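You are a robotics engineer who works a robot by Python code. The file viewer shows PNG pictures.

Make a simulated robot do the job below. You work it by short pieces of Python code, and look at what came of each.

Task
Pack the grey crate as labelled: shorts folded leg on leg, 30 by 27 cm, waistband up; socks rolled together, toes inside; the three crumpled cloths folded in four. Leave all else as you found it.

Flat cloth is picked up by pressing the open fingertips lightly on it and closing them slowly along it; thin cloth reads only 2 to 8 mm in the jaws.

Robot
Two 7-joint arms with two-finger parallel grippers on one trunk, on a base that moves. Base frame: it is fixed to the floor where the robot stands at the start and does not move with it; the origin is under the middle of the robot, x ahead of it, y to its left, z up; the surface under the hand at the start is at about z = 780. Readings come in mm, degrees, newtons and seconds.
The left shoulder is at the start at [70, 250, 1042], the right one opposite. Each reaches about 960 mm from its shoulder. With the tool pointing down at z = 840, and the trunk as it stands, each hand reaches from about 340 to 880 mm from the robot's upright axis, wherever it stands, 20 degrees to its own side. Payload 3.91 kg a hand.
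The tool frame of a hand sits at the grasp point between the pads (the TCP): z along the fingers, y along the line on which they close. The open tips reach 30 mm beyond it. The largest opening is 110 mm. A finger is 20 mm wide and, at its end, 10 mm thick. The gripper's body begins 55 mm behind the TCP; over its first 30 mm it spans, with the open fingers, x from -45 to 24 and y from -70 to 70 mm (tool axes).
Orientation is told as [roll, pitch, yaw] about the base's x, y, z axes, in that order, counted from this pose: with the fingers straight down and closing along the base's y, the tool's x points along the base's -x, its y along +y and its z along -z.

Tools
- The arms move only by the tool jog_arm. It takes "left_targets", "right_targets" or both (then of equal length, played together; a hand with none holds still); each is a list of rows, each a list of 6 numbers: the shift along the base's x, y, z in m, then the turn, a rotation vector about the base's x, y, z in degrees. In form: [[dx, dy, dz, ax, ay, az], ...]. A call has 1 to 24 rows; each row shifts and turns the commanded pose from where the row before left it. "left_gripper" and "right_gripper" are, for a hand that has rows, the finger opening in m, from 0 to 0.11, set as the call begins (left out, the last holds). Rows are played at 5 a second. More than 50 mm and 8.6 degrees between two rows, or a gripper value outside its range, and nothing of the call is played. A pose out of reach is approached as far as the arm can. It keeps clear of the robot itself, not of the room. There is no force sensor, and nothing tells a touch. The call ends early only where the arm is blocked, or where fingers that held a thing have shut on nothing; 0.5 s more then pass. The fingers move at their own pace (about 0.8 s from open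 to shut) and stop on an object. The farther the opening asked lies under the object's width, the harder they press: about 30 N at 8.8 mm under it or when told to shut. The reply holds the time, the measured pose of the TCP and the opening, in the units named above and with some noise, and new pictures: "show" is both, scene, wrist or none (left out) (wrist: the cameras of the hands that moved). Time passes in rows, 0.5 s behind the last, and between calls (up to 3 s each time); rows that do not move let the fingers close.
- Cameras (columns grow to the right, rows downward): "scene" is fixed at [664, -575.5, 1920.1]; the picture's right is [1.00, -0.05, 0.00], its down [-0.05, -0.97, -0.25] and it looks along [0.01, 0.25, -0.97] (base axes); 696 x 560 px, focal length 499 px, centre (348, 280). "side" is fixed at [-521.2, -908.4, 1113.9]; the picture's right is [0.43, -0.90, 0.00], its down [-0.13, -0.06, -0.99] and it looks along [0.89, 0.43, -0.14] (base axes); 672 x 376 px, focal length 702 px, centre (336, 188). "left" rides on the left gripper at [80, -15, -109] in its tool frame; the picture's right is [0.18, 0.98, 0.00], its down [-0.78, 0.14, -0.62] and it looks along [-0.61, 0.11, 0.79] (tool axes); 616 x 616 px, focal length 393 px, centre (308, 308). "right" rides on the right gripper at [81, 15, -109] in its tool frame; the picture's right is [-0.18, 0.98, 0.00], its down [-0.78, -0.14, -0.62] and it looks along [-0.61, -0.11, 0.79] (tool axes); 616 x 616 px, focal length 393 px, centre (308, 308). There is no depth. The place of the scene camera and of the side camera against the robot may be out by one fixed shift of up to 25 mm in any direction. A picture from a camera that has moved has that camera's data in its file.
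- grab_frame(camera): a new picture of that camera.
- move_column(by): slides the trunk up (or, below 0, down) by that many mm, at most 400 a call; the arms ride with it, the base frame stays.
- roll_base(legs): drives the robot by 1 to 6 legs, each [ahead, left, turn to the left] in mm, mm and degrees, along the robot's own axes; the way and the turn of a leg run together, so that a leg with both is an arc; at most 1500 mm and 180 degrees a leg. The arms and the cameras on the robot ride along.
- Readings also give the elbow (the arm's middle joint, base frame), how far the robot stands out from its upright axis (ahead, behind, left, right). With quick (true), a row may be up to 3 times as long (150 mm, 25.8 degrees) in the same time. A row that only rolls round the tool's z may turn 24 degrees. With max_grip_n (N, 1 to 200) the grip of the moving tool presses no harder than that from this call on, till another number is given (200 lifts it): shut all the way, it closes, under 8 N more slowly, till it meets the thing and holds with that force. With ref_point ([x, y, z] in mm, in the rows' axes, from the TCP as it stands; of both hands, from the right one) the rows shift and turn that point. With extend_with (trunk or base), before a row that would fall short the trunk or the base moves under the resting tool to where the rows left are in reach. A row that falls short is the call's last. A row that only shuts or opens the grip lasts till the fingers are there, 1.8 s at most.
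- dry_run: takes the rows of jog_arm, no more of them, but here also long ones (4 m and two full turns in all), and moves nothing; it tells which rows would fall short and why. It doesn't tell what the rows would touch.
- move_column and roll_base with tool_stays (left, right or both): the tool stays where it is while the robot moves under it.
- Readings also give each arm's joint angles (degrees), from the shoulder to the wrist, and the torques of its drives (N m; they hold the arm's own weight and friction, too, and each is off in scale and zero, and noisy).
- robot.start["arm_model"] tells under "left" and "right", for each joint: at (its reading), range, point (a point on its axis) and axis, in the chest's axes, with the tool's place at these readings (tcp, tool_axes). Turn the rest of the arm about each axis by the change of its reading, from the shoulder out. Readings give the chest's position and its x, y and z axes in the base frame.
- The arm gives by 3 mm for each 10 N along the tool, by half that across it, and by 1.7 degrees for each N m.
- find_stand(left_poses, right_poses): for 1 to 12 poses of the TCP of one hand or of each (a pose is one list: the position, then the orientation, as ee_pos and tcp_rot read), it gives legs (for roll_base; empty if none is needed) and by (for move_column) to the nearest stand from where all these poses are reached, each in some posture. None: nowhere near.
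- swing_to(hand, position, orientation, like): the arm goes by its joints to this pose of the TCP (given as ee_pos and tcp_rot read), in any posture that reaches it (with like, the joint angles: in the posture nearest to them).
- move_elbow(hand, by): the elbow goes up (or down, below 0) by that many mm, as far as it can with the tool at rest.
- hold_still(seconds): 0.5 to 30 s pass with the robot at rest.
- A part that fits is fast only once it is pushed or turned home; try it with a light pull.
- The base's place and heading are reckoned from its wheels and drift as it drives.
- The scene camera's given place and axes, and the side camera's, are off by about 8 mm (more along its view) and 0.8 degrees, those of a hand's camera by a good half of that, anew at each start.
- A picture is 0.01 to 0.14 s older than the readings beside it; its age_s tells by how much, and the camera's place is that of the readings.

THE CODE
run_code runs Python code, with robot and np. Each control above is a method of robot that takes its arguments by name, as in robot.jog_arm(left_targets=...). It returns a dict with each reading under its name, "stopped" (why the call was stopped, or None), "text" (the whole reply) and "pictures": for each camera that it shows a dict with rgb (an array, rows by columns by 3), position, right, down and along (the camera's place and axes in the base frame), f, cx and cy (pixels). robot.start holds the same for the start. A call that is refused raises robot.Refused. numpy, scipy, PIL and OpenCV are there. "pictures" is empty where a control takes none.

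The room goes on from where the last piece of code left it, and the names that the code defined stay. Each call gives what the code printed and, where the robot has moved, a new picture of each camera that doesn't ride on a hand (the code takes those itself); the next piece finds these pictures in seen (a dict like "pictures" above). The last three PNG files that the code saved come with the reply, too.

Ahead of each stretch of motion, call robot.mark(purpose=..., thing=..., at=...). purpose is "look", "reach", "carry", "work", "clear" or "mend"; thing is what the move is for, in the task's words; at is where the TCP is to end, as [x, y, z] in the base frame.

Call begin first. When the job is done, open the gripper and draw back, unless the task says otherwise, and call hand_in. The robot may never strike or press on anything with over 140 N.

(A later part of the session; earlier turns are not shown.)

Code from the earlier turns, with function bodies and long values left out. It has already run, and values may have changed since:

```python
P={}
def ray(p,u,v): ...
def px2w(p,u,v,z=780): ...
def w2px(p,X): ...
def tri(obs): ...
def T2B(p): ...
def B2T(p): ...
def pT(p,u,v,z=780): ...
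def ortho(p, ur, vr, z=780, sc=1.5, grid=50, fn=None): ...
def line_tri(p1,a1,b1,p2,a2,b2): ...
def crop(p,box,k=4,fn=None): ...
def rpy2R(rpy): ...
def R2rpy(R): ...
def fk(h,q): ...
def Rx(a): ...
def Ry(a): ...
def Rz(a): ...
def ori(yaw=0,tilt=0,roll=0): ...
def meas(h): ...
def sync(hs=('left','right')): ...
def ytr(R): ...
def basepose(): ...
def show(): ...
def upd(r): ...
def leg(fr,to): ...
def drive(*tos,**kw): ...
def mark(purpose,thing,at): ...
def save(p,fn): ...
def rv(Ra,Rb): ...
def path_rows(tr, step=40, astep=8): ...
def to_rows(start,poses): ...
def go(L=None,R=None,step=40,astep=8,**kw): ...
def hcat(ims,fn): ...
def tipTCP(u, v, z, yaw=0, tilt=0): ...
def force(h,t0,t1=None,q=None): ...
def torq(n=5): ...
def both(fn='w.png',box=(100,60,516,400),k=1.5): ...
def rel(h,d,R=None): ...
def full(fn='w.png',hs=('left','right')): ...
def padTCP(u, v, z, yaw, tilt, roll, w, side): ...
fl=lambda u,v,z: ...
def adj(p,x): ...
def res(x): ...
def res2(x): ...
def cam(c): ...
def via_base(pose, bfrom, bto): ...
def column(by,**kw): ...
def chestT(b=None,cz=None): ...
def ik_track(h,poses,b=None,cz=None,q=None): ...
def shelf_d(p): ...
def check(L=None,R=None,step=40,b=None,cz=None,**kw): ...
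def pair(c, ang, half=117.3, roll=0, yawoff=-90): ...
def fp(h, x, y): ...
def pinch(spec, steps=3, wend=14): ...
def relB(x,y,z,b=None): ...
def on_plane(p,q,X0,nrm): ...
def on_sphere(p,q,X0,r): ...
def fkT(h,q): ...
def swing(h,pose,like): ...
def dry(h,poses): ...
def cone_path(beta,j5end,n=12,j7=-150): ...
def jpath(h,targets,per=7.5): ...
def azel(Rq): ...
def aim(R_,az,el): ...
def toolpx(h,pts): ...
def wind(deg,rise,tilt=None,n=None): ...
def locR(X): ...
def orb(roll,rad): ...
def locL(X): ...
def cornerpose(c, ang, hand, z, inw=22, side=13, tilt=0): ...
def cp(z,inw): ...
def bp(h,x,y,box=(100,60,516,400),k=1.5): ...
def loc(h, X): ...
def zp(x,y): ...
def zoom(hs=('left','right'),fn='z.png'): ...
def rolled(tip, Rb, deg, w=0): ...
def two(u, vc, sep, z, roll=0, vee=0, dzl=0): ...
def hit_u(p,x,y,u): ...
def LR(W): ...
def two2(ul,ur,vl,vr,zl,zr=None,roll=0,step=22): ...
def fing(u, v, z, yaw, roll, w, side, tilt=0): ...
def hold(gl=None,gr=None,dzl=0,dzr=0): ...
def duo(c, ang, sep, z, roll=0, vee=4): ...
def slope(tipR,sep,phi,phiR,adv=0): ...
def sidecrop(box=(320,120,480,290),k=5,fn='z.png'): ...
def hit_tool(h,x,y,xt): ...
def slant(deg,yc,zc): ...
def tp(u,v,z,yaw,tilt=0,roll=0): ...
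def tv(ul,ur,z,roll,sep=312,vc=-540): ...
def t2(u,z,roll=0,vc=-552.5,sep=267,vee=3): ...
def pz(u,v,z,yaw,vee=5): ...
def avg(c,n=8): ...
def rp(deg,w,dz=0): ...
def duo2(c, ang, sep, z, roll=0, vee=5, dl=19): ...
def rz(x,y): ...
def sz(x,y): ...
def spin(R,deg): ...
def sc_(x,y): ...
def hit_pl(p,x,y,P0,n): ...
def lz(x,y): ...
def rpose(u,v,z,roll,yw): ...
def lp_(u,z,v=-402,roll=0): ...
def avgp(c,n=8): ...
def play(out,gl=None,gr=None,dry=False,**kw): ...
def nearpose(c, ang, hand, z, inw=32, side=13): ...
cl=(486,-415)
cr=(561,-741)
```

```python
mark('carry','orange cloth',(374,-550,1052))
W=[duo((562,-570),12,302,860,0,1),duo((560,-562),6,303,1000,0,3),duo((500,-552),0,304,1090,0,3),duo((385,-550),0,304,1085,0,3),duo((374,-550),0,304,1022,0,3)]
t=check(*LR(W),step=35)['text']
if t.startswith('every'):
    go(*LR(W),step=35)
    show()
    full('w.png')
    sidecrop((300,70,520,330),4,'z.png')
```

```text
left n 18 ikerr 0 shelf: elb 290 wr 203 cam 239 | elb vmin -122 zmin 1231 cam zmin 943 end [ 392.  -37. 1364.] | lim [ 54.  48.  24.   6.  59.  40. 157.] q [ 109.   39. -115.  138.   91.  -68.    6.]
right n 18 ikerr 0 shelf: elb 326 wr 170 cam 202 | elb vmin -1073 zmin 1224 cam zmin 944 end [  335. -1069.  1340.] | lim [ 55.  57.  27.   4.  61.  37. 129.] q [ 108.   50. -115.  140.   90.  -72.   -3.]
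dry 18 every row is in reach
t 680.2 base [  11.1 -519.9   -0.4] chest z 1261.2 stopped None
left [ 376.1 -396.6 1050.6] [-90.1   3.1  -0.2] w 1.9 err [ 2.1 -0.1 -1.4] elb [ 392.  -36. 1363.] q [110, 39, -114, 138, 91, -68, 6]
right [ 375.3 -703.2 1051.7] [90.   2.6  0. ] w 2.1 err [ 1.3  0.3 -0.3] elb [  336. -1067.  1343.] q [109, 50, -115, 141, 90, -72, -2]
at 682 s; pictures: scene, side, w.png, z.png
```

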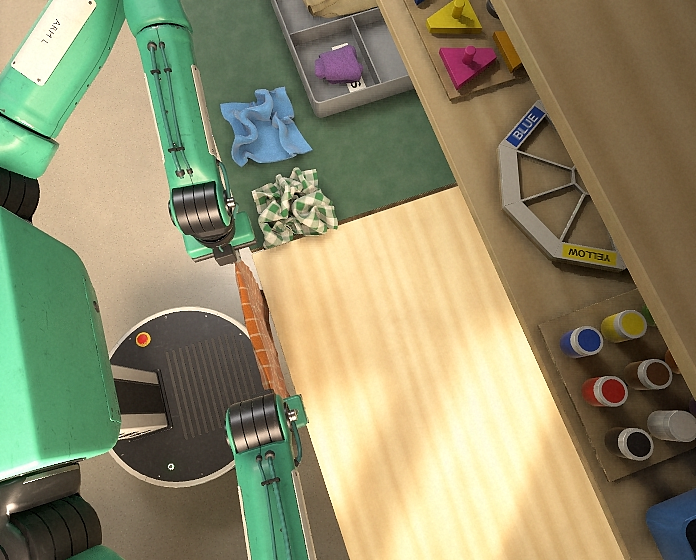

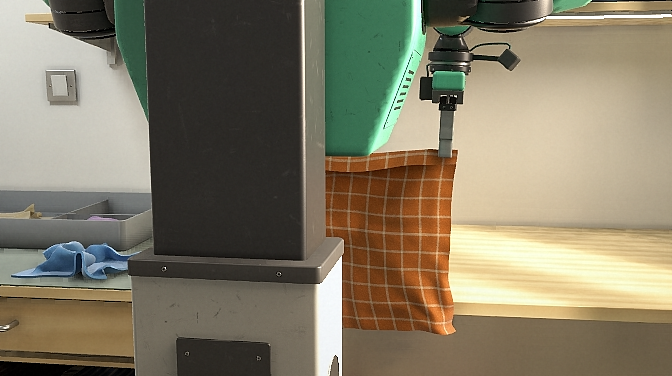

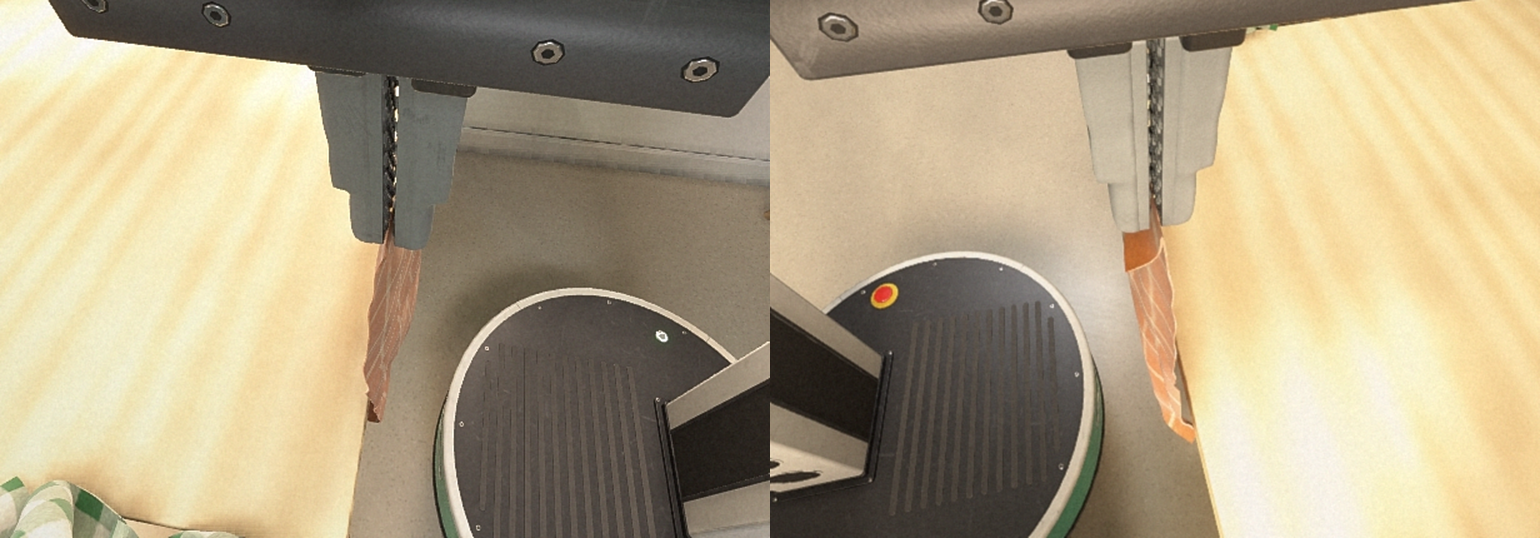

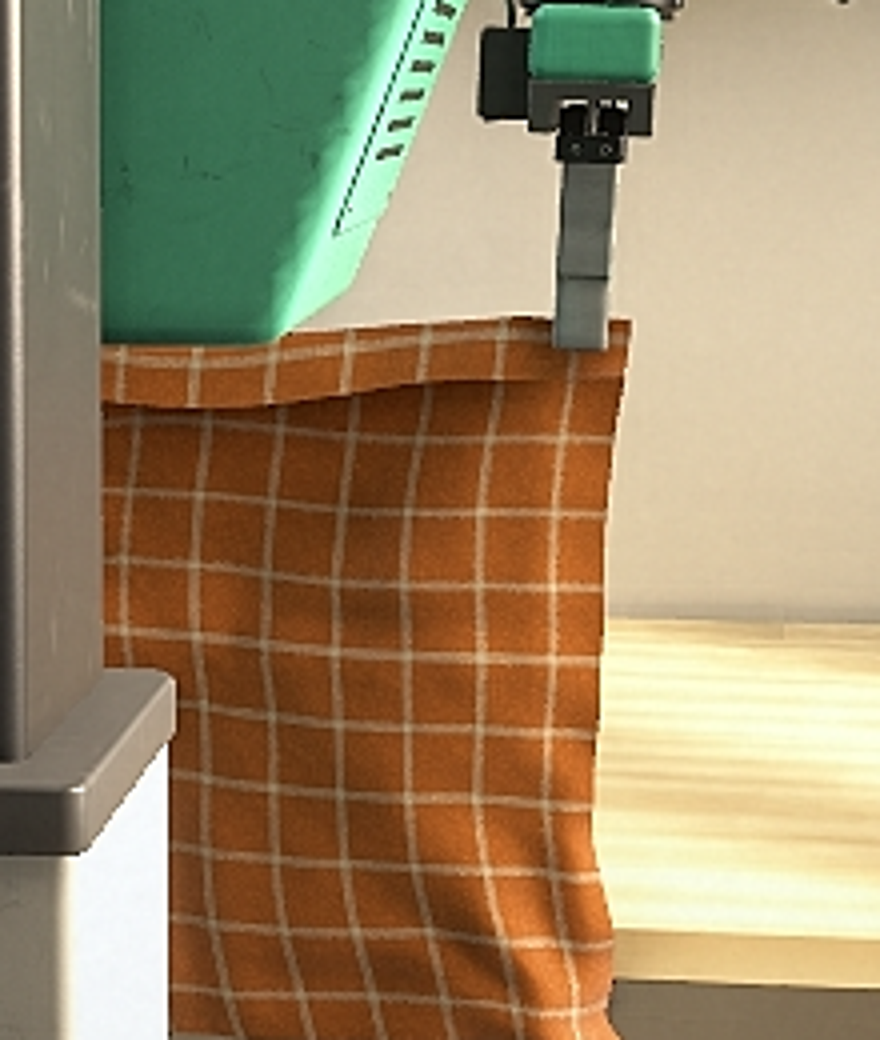

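```python
mark('work','orange cloth',(722,-550,826))
def t3(u,z,roll=0,vc=-550,sep=304,vee=3): return two(u,vc,sep,z,roll,vee)
W=[t3(430,1015),t3(520,972,-8),t3(620,880,-15),t3(680,825,-15),t3(722,797,-14)]
t=check(*LR(W+[t3(745,812,-4)]),step=28)['text']
if t.startswith('every'):
    go(*LR(W),step=28)
    both('s.png')
    mark('clear','orange cloth',(745,-550,865))
    go(*LR([t3(728,797,-12)]),gl=14,gr=14)
    go(*LR([t3(748,808,-4),t3(752,835,0)]),step=20)
    show()
    full('w.png')
    ortho(cam('scene'),(350,800),(-760,-300),778,2,50,'z.png')
```

```text
left n 19 ikerr 0 shelf: elb 280 wr 174 cam 250 | elb vmin -241 zmin 1162 cam zmin 928 end [ 472. -213. 1186.] | lim [ 61.  30.  32.   9.  52.  39. 108.] q [  80.   11. -114.   46.  107.  -66.  -58.]
right n 19 ikerr 0 shelf: elb 291 wr 174 cam 250 | elb vmin -1066 zmin 1164 cam zmin 928 end [ 461. -866. 1188.] | lim [ 62.  35.  32.   7.  53.  39. 104.] q [  80.   16. -114.   47.  106.  -66.  -62.]
dry 19 every row is in reach
t 688.8 base [  11.1 -519.9   -0.4] chest z 1263.3 stopped None
left [ 753.3 -396.2  864.6] [-90.3   2.9  -0.3] w 14.1 err [ 1.3  0.2 -0.4] elb [ 471. -192. 1209.] q [83, 14, -114, 53, 103, -64, -53]
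right [ 752.1 -702.8  865.1] [90.1  2.8 -0.1] w 14.1 err [0.1 0.7 0.1] elb [ 458. -889. 1211.] q [83, 20, -113, 56, 102, -63, -56]
at 689 s; pictures: scene, side, s.png, w.png, z.png
```

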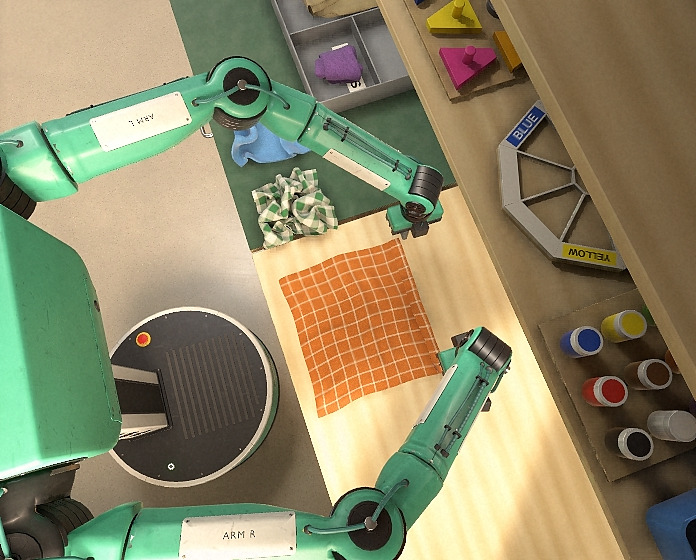

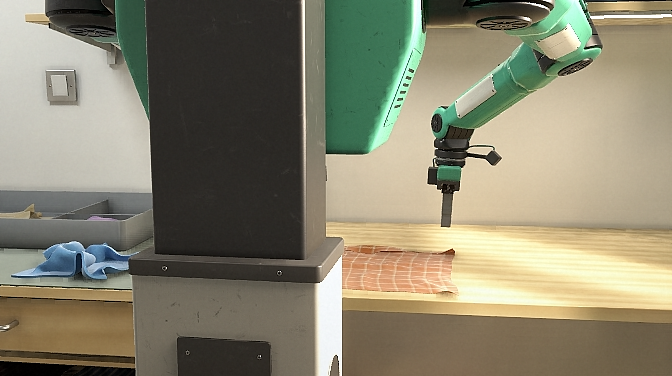

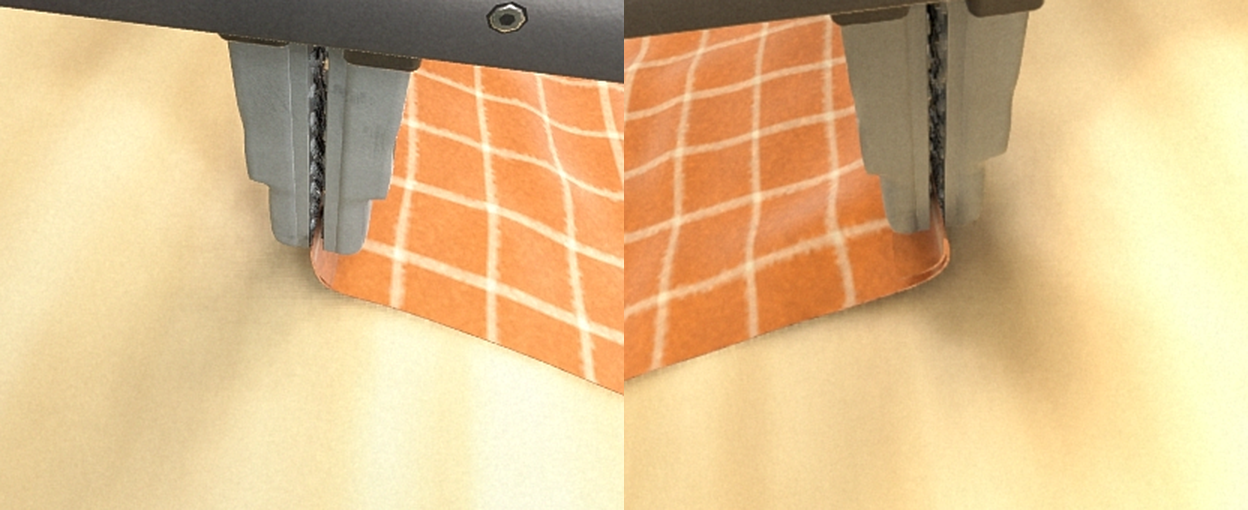

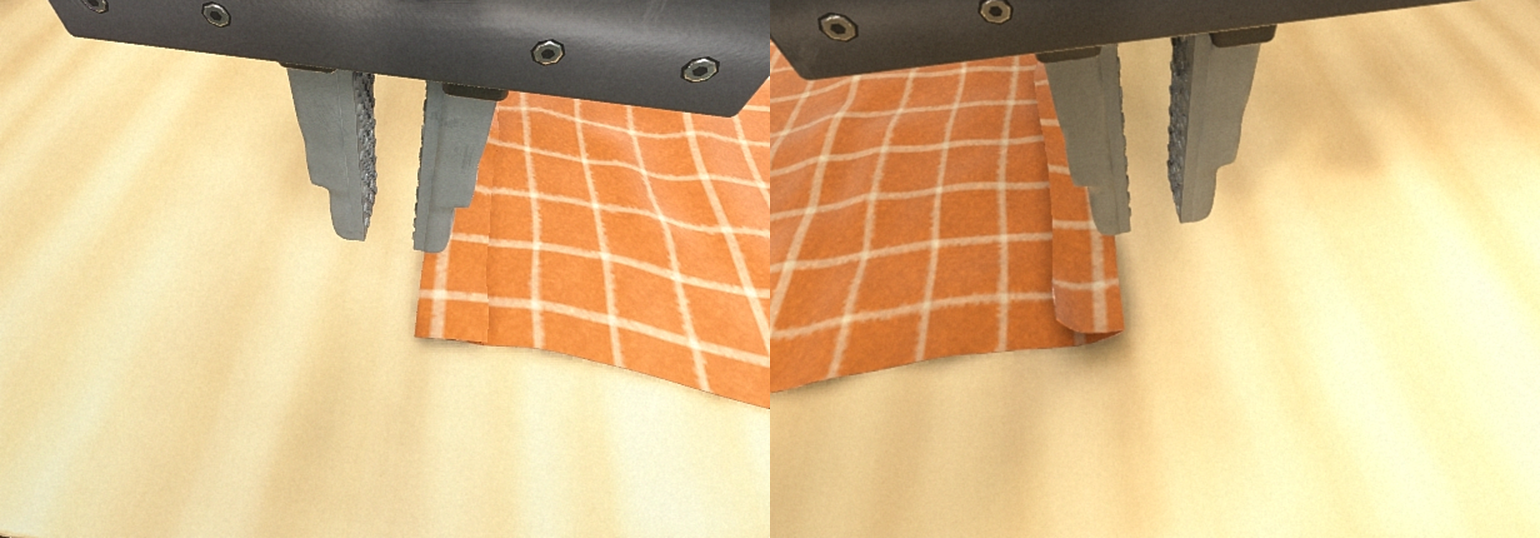

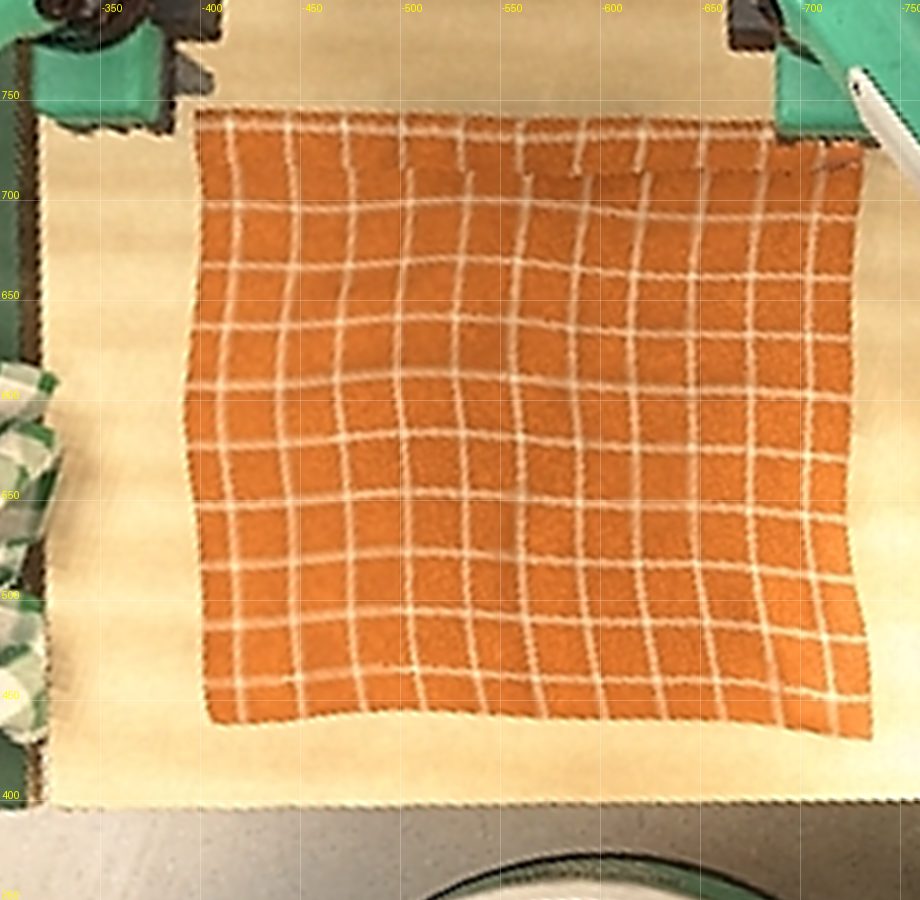

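```python
mark('reach','orange cloth',(600,-548,832))
go([tp(680,-405,835,-90),tp(602,-417,802,-89)],[tp(680,-690,835,90),tp(599,-679,802,88)],gl=48,gr=48,step=35)
show()
full('w.png')
hcat([ortho(P['left'],(500,700),(-500,-350),780,4,25),ortho(P['right'],(500,700),(-750,-600),780,4,25)],'z.png')
```

```text
t 690.7 base [  11.1 -519.9   -0.4] chest z 1262.2 stopped None
left [ 602.2 -416.   831.7] [-89.2  -0.   -0.2] w 48.0 err [ 0.2  1.  -0.3] elb [ 462. -145. 1237.] q [88, 21, -124, 87, 89, -55, -22]
right [ 598.2 -677.9  832.1] [88.1 -0.3 -0.2] w 48.2 err [-0.8  1.1  0.1] elb [ 441. -940. 1236.] q [88, 27, -124, 90, 87, -56, -24]
at 691 s; pictures: scene, side, w.png, z.png
```

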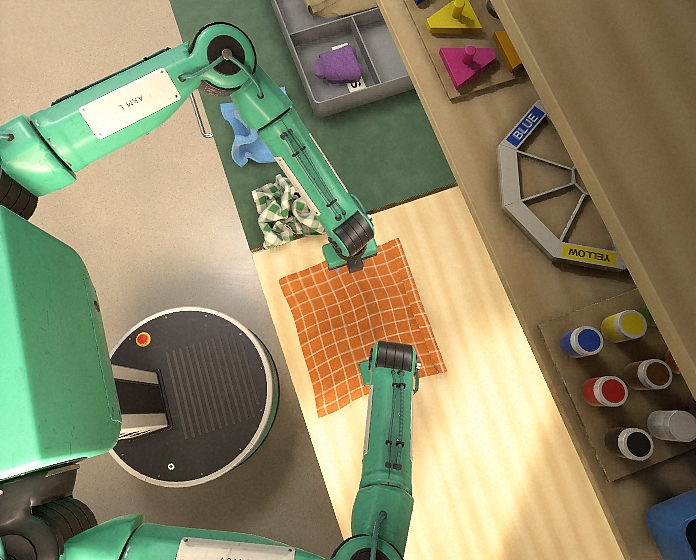

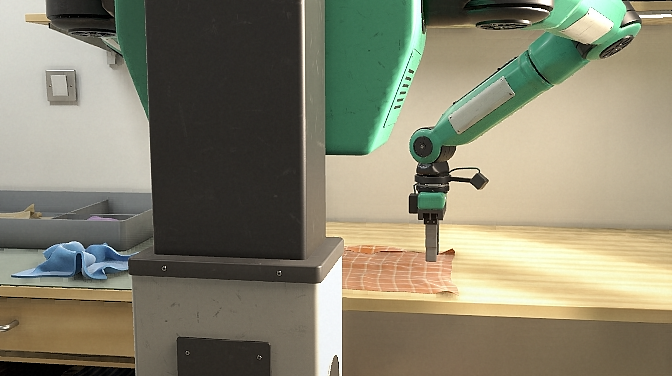

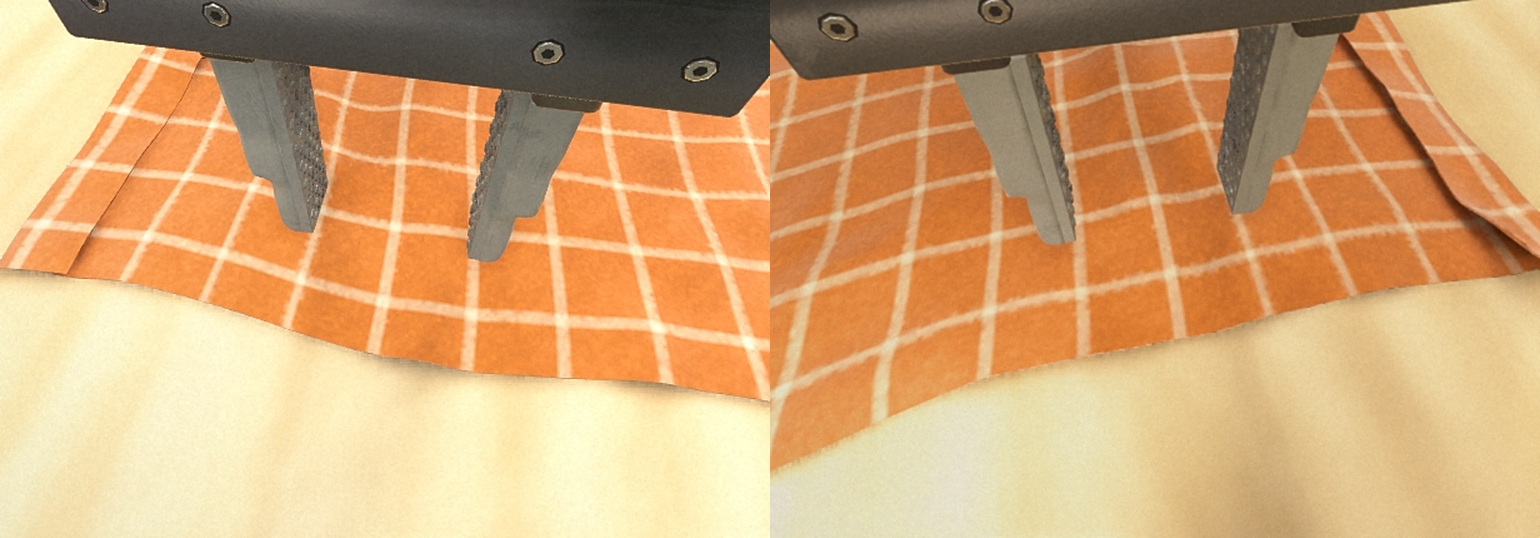

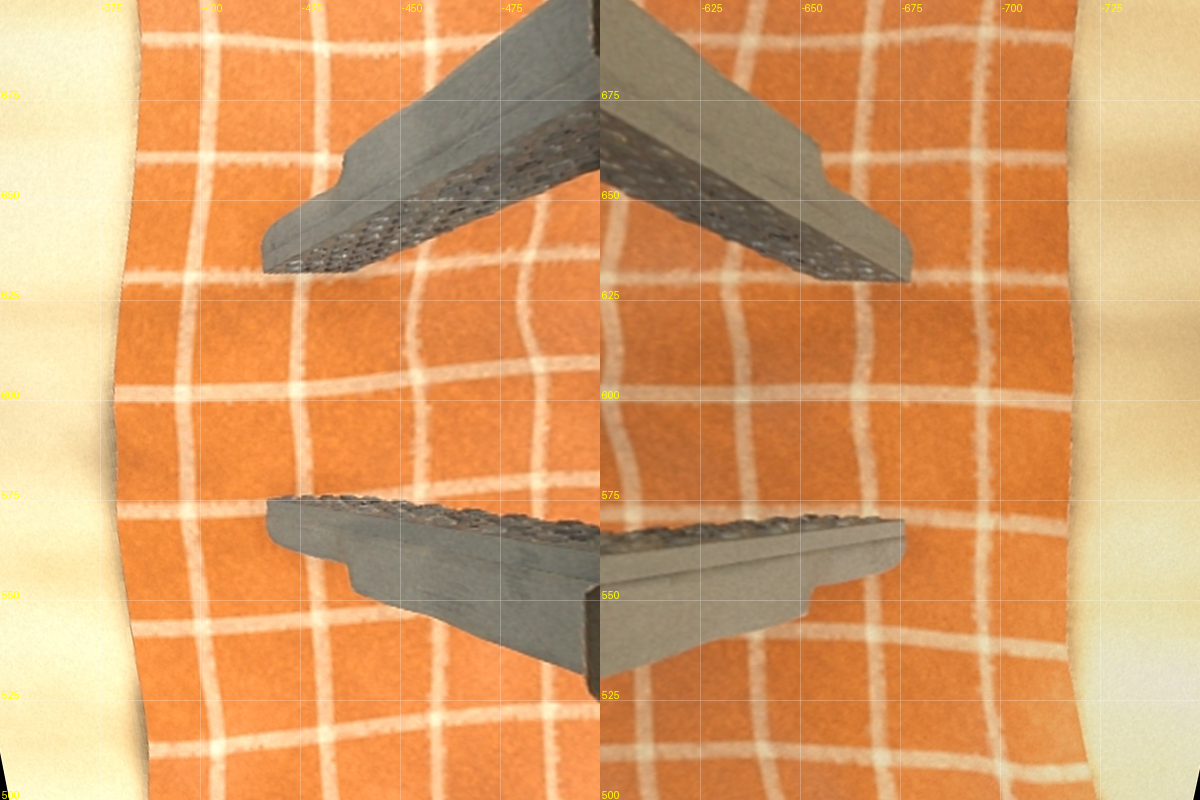

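```python
PL=(602.3,-414,777.2,-88);PR=(601.7,-682,777.9,88)
go([tp(PL[0],PL[1],786,PL[3]),tp(*PL)+(8,)],[tp(PR[0],PR[1],786,PR[3]),tp(*PR)+(8,)],step=15)
hold(36,36)
zoom(fn='z.png')
hold(24,24)
zoom(fn='w.png')
show()
```

```text
t 698.9 base [  11.1 -519.9   -0.4] chest z 1262.3 stopped None
left [ 602.5 -413.   808.6] [-88.   -0.2  -0.1] w 22.7 err [0.2 1.  1.4] elb [ 461. -148. 1220.] q [85, 20, -124, 85, 88, -54, -21]
right [ 602.1 -681.3  808.9] [88.1 -0.2  0. ] w 21.8 err [0.4 0.7 1. ] elb [ 441. -936. 1219.] q [85, 27, -123, 87, 86, -54, -26]
at 699 s; pictures: scene, side, z.png, w.png
```

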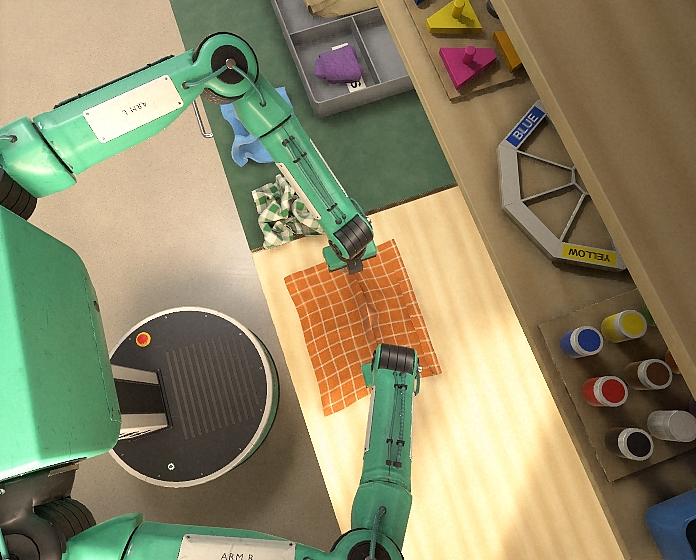

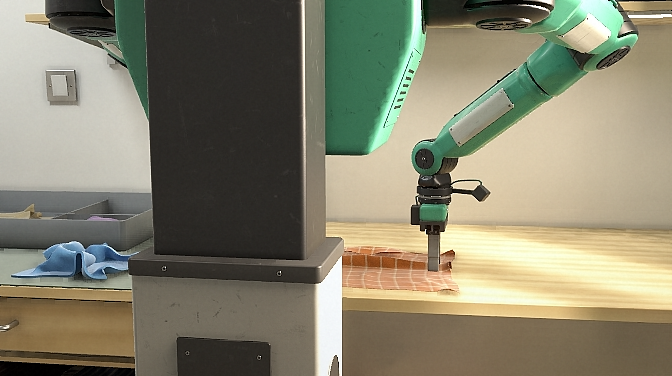

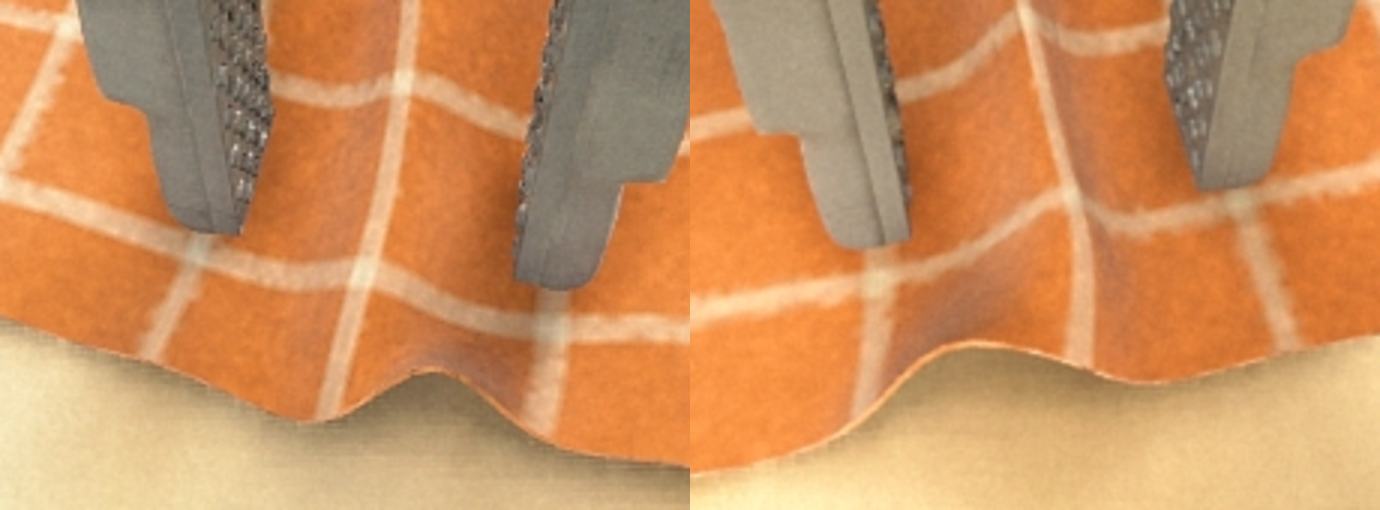

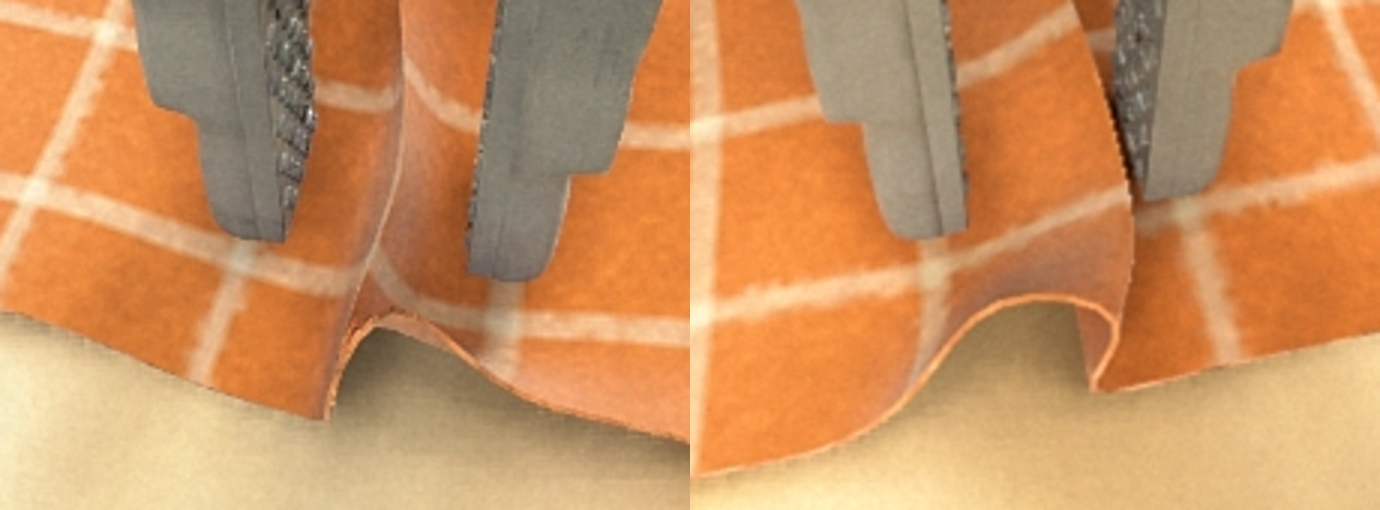

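```python
RRr=ori(88,0)
go(None,[rolled((601.7,-682,777.9+1.2),RRr,-8,22)])
zoom(fn='z.png')
go([tp(*PL)],[rolled((601.7,-682,777.9+1.2),RRr,-8,14)],gl=13,gr=14)
zoom(fn='w.png')
show()
```

```text
t 700.5 base [  11.1 -519.9   -0.4] chest z 1262.9 stopped None
left [ 602.4 -412.9  808.6] [-88.   -0.2  -0.1] w 12.8 err [0.1 1.1 1.4] elb [ 462. -148. 1220.] q [85, 20, -124, 85, 88, -54, -22]
right [ 606.1 -681.6  810.9] [88.1 -0.1  7.8] w 16.3 err [0.2 0.6 1.1] elb [ 444. -927. 1211.] q [84, 25, -121, 80, 97, -60, -35]
at 701 s; pictures: scene, side, z.png, w.png
```

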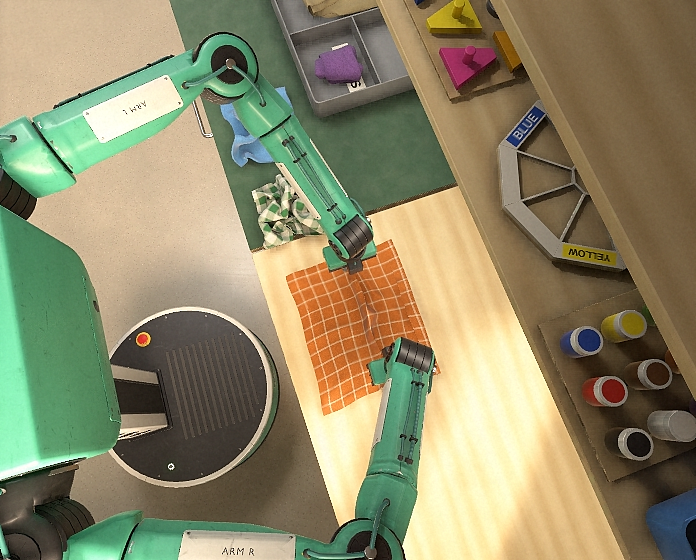

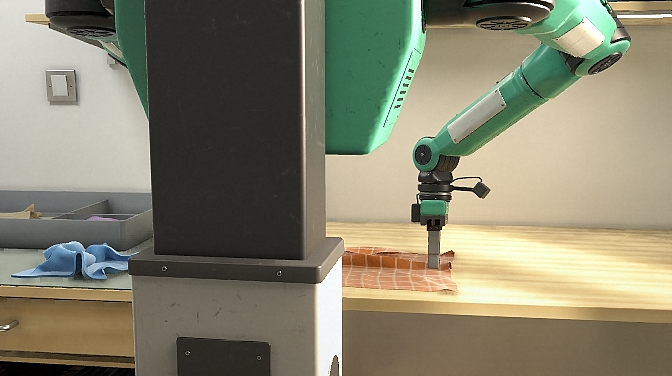

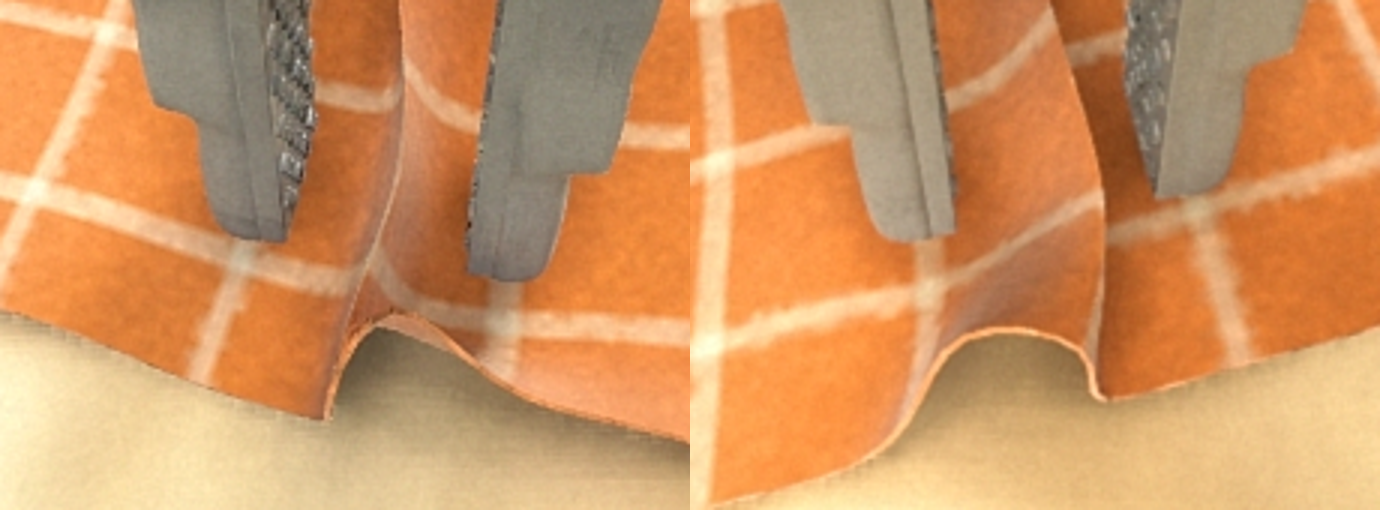

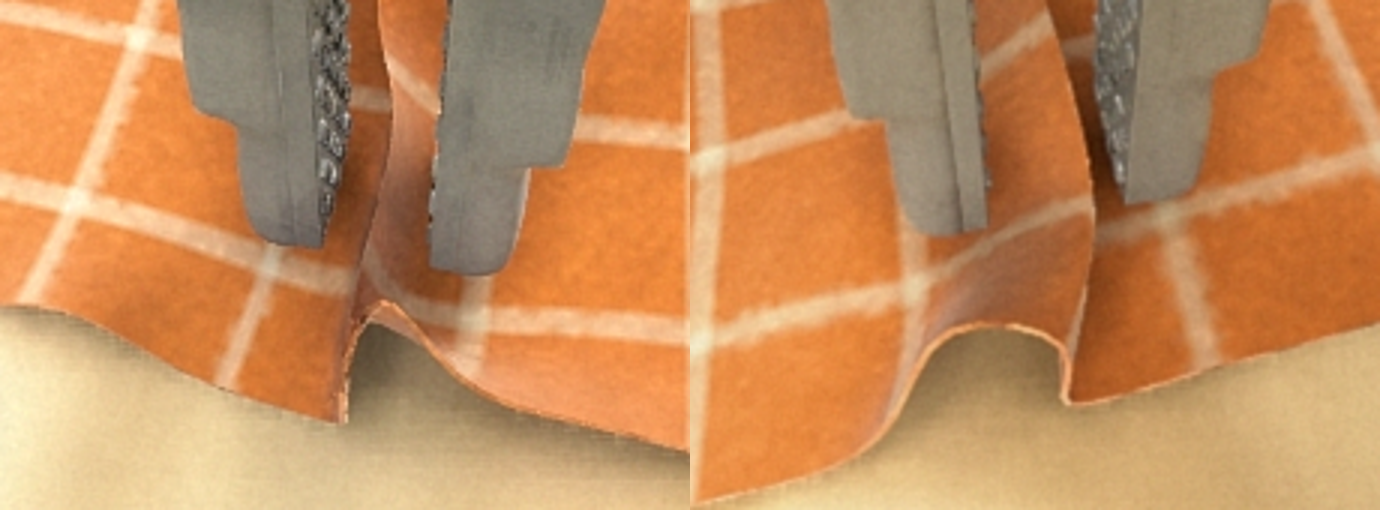

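```python
go([tp(*PL)],[rolled((601.7,-682,777.9+1.0),RRr,-7,3)],gl=0,gr=0)
hold(0,0)
zoom(fn='z.png')
both('w.png')
show()
```

```text
t 702.1 base [  11.1 -519.9   -0.4] chest z 1262.9 stopped None
left [ 602.1 -413.1  808.5] [-88.   -0.2  -0.2] w 1.9 err [-0.2  0.9  1.3] elb [ 462. -148. 1220.] q [85, 20, -124, 85, 88, -54, -21]
right [ 605.  -681.1  810.2] [88.  -0.5  6.8] w 1.9 err [-0.4  1.   1.3] elb [ 445. -927. 1213.] q [84, 25, -122, 81, 95, -59, -34]
at 702 s; pictures: scene, side, z.png, w.png
```

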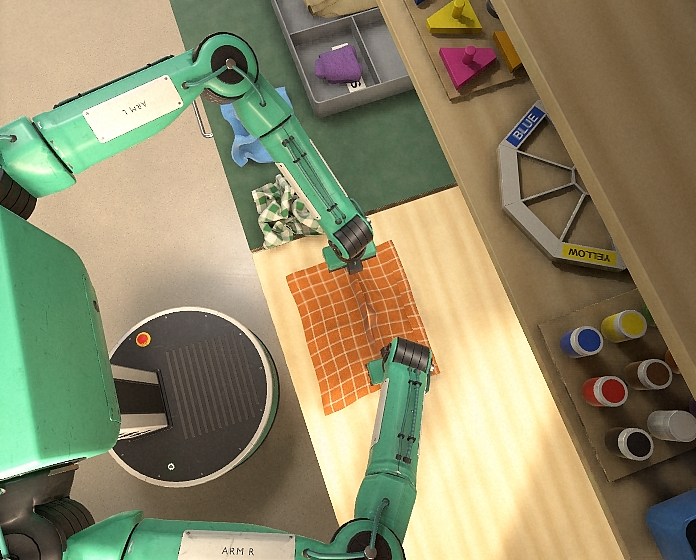

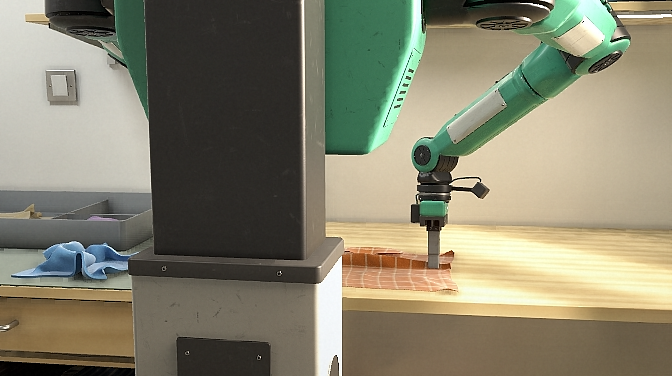

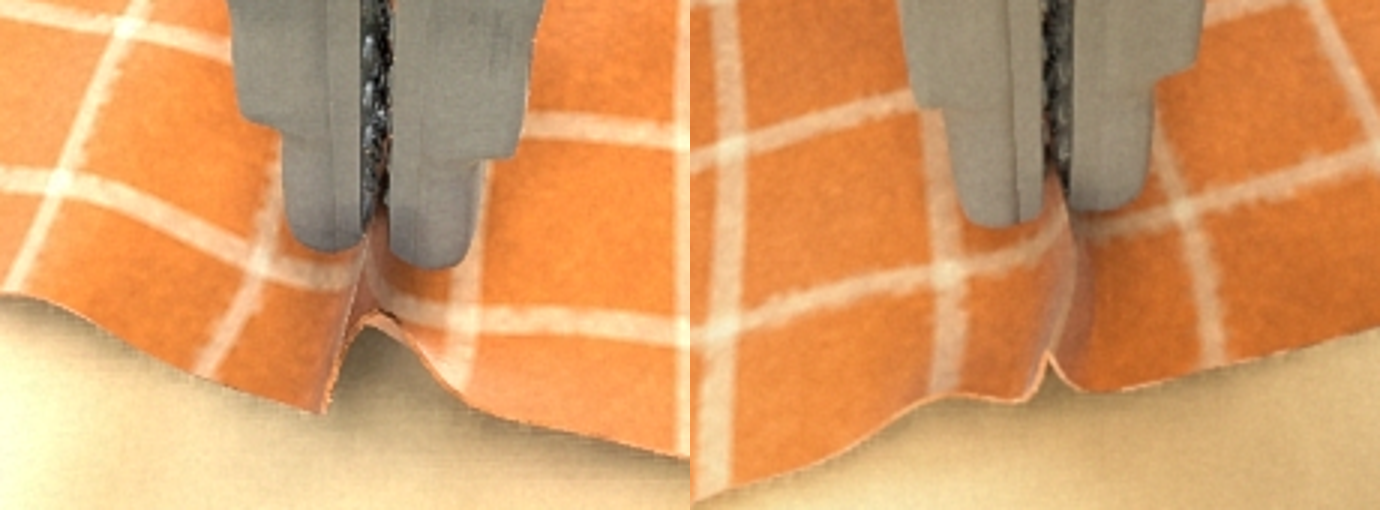

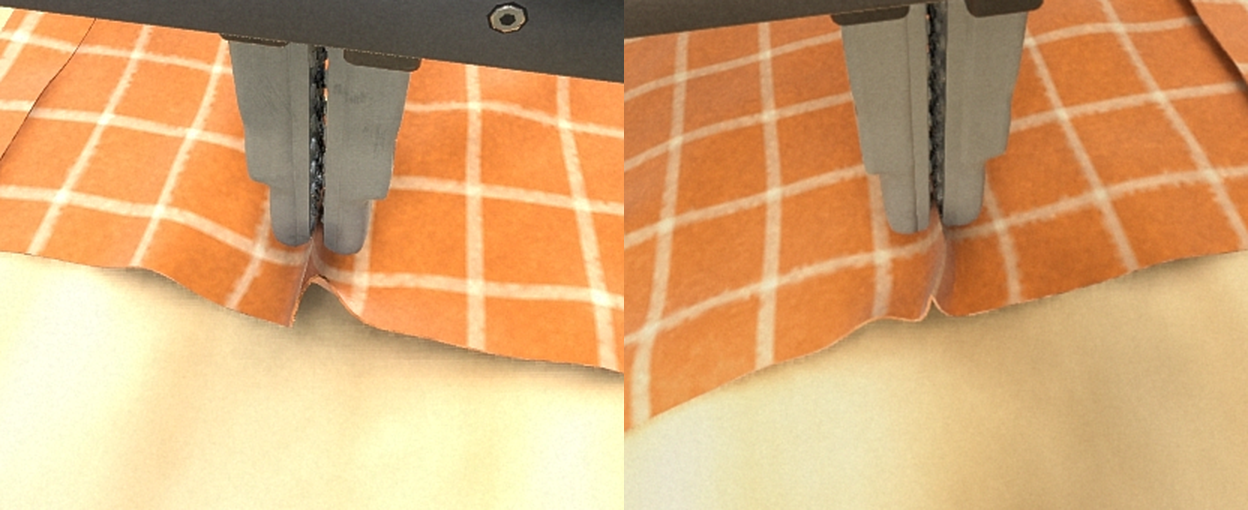

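```python
mark('work','orange cloth',(520,-548,1000))
def t4(u,z,roll=0,vc=-548,sep=269,vee=3): return two(u,vc,sep,z,roll,vee)
go(*LR([two(601,-548,268,812,0,0),t4(598,880,vee=2),t4(560,965),t4(480,972)]),step=24)
show()
full('w.png')
sidecrop((300,120,520,330),4,'z.png')
```

```text
t 705.9 base [  11.1 -519.9   -0.4] chest z 1262.9 stopped None
left [ 480.2 -411.2 1002.4] [-89.8   2.8  -0.2] w 1.9 err [0.2 0.7 0.4] elb [ 419.  -71. 1350.] q [106, 33, -120, 120, 92, -62, -6]
right [ 479.4 -683.4 1002.6] [90.   2.6  0.1] w 1.9 err [-0.6  0.7  0.6] elb [  383. -1019.  1341.] q [106, 41, -121, 122, 91, -64, -13]
at 707 s; pictures: scene, side, w.png, z.png
```

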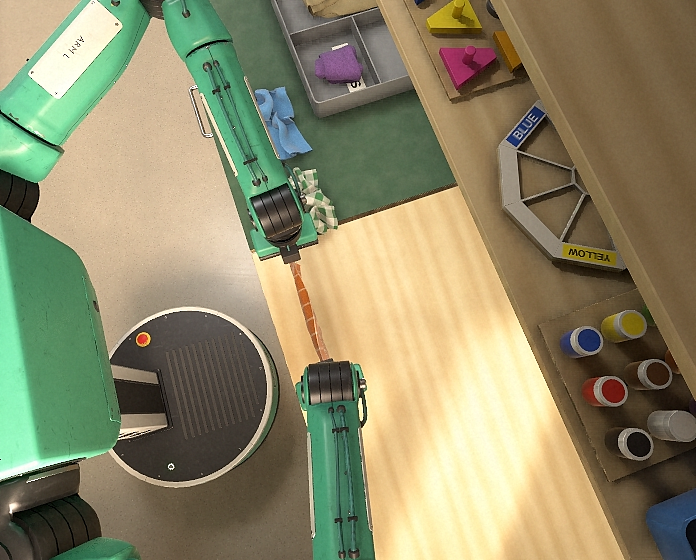

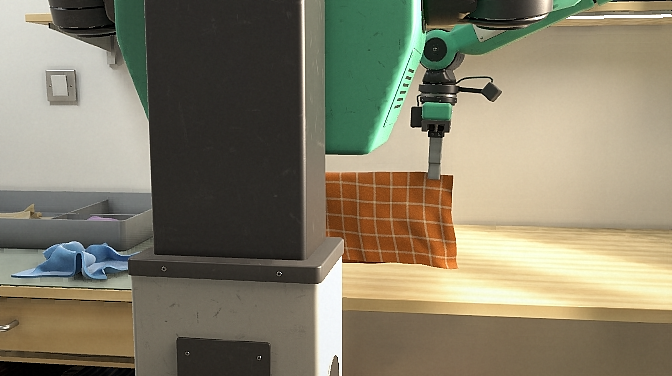

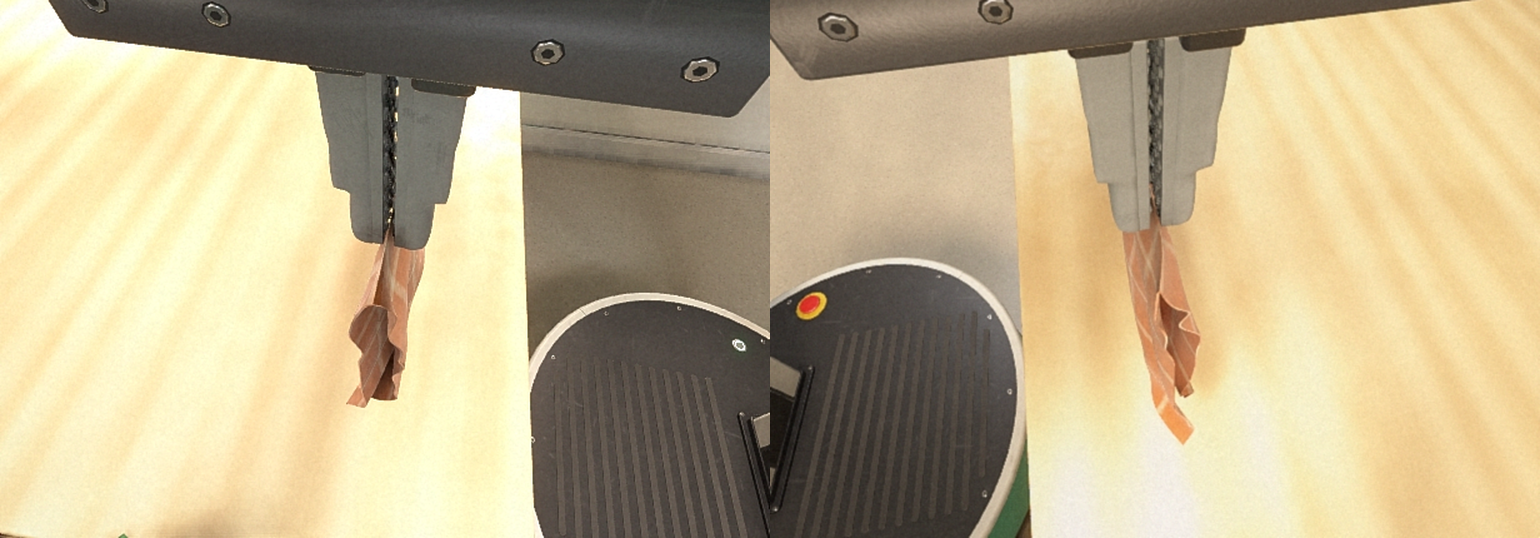

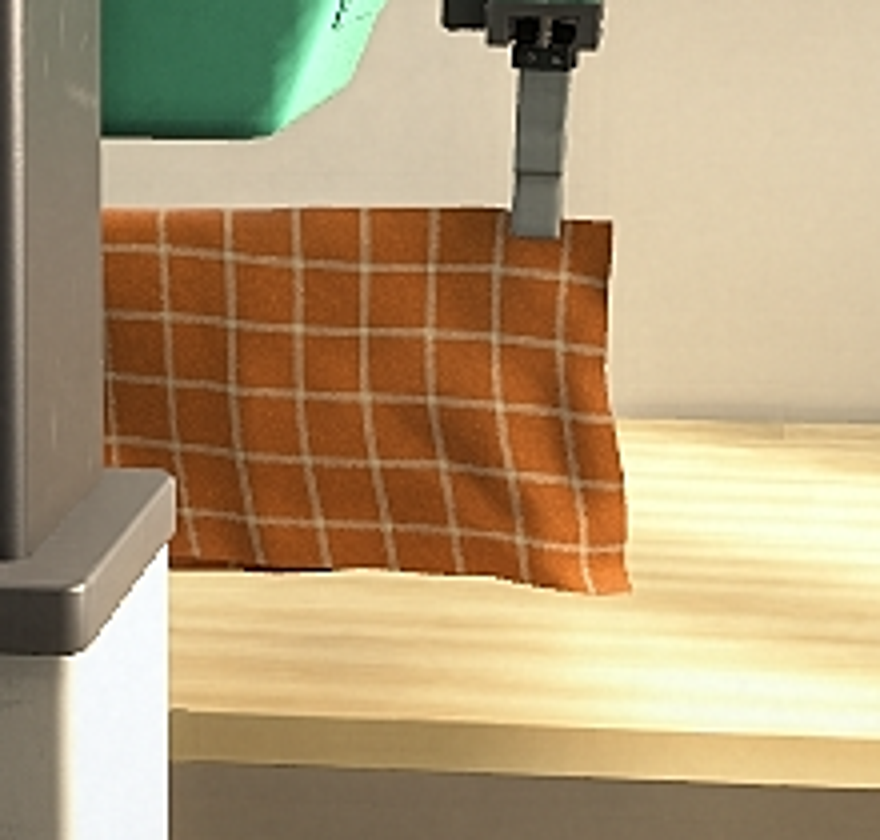

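```python
mark('work','orange cloth',(632,-548,820))
go(*LR([t4(400,965),t4(376,945),t4(374,893),t4(470,885),t4(560,836,-15),t4(590,812,-24),t4(618,792,-30)]),step=24)
mark('clear','orange cloth',(670,-548,855))
go(*LR([t4(624,792,-30)]),gl=14,gr=14)
go(*LR([t4(642,800,-30),t4(660,825,-20)]),step=16)
show()
full('w.png')
ortho(avgp('scene',4),(440,660),(-760,-360),781,3.2,25,'s.png')
```

```text
t 715.1 base [  11.  -519.9   -0.4] chest z 1262.6 stopped None
left [ 671.  -410.7  852.4] [-89.1   3.  -19.9] w 13.9 err [ 0.7  1.2 -0.8] elb [ 471. -195. 1202.] q [82, 14, -116, 56, 116, -76, -54]
right [ 670.1 -682.7  853.4] [89.3  2.6 20.2] w 14.1 err [-0.1  1.4  0.2] elb [ 459. -883. 1199.] q [82, 19, -114, 58, 113, -78, -56]
at 715 s; pictures: scene, side, w.png, s.png
```

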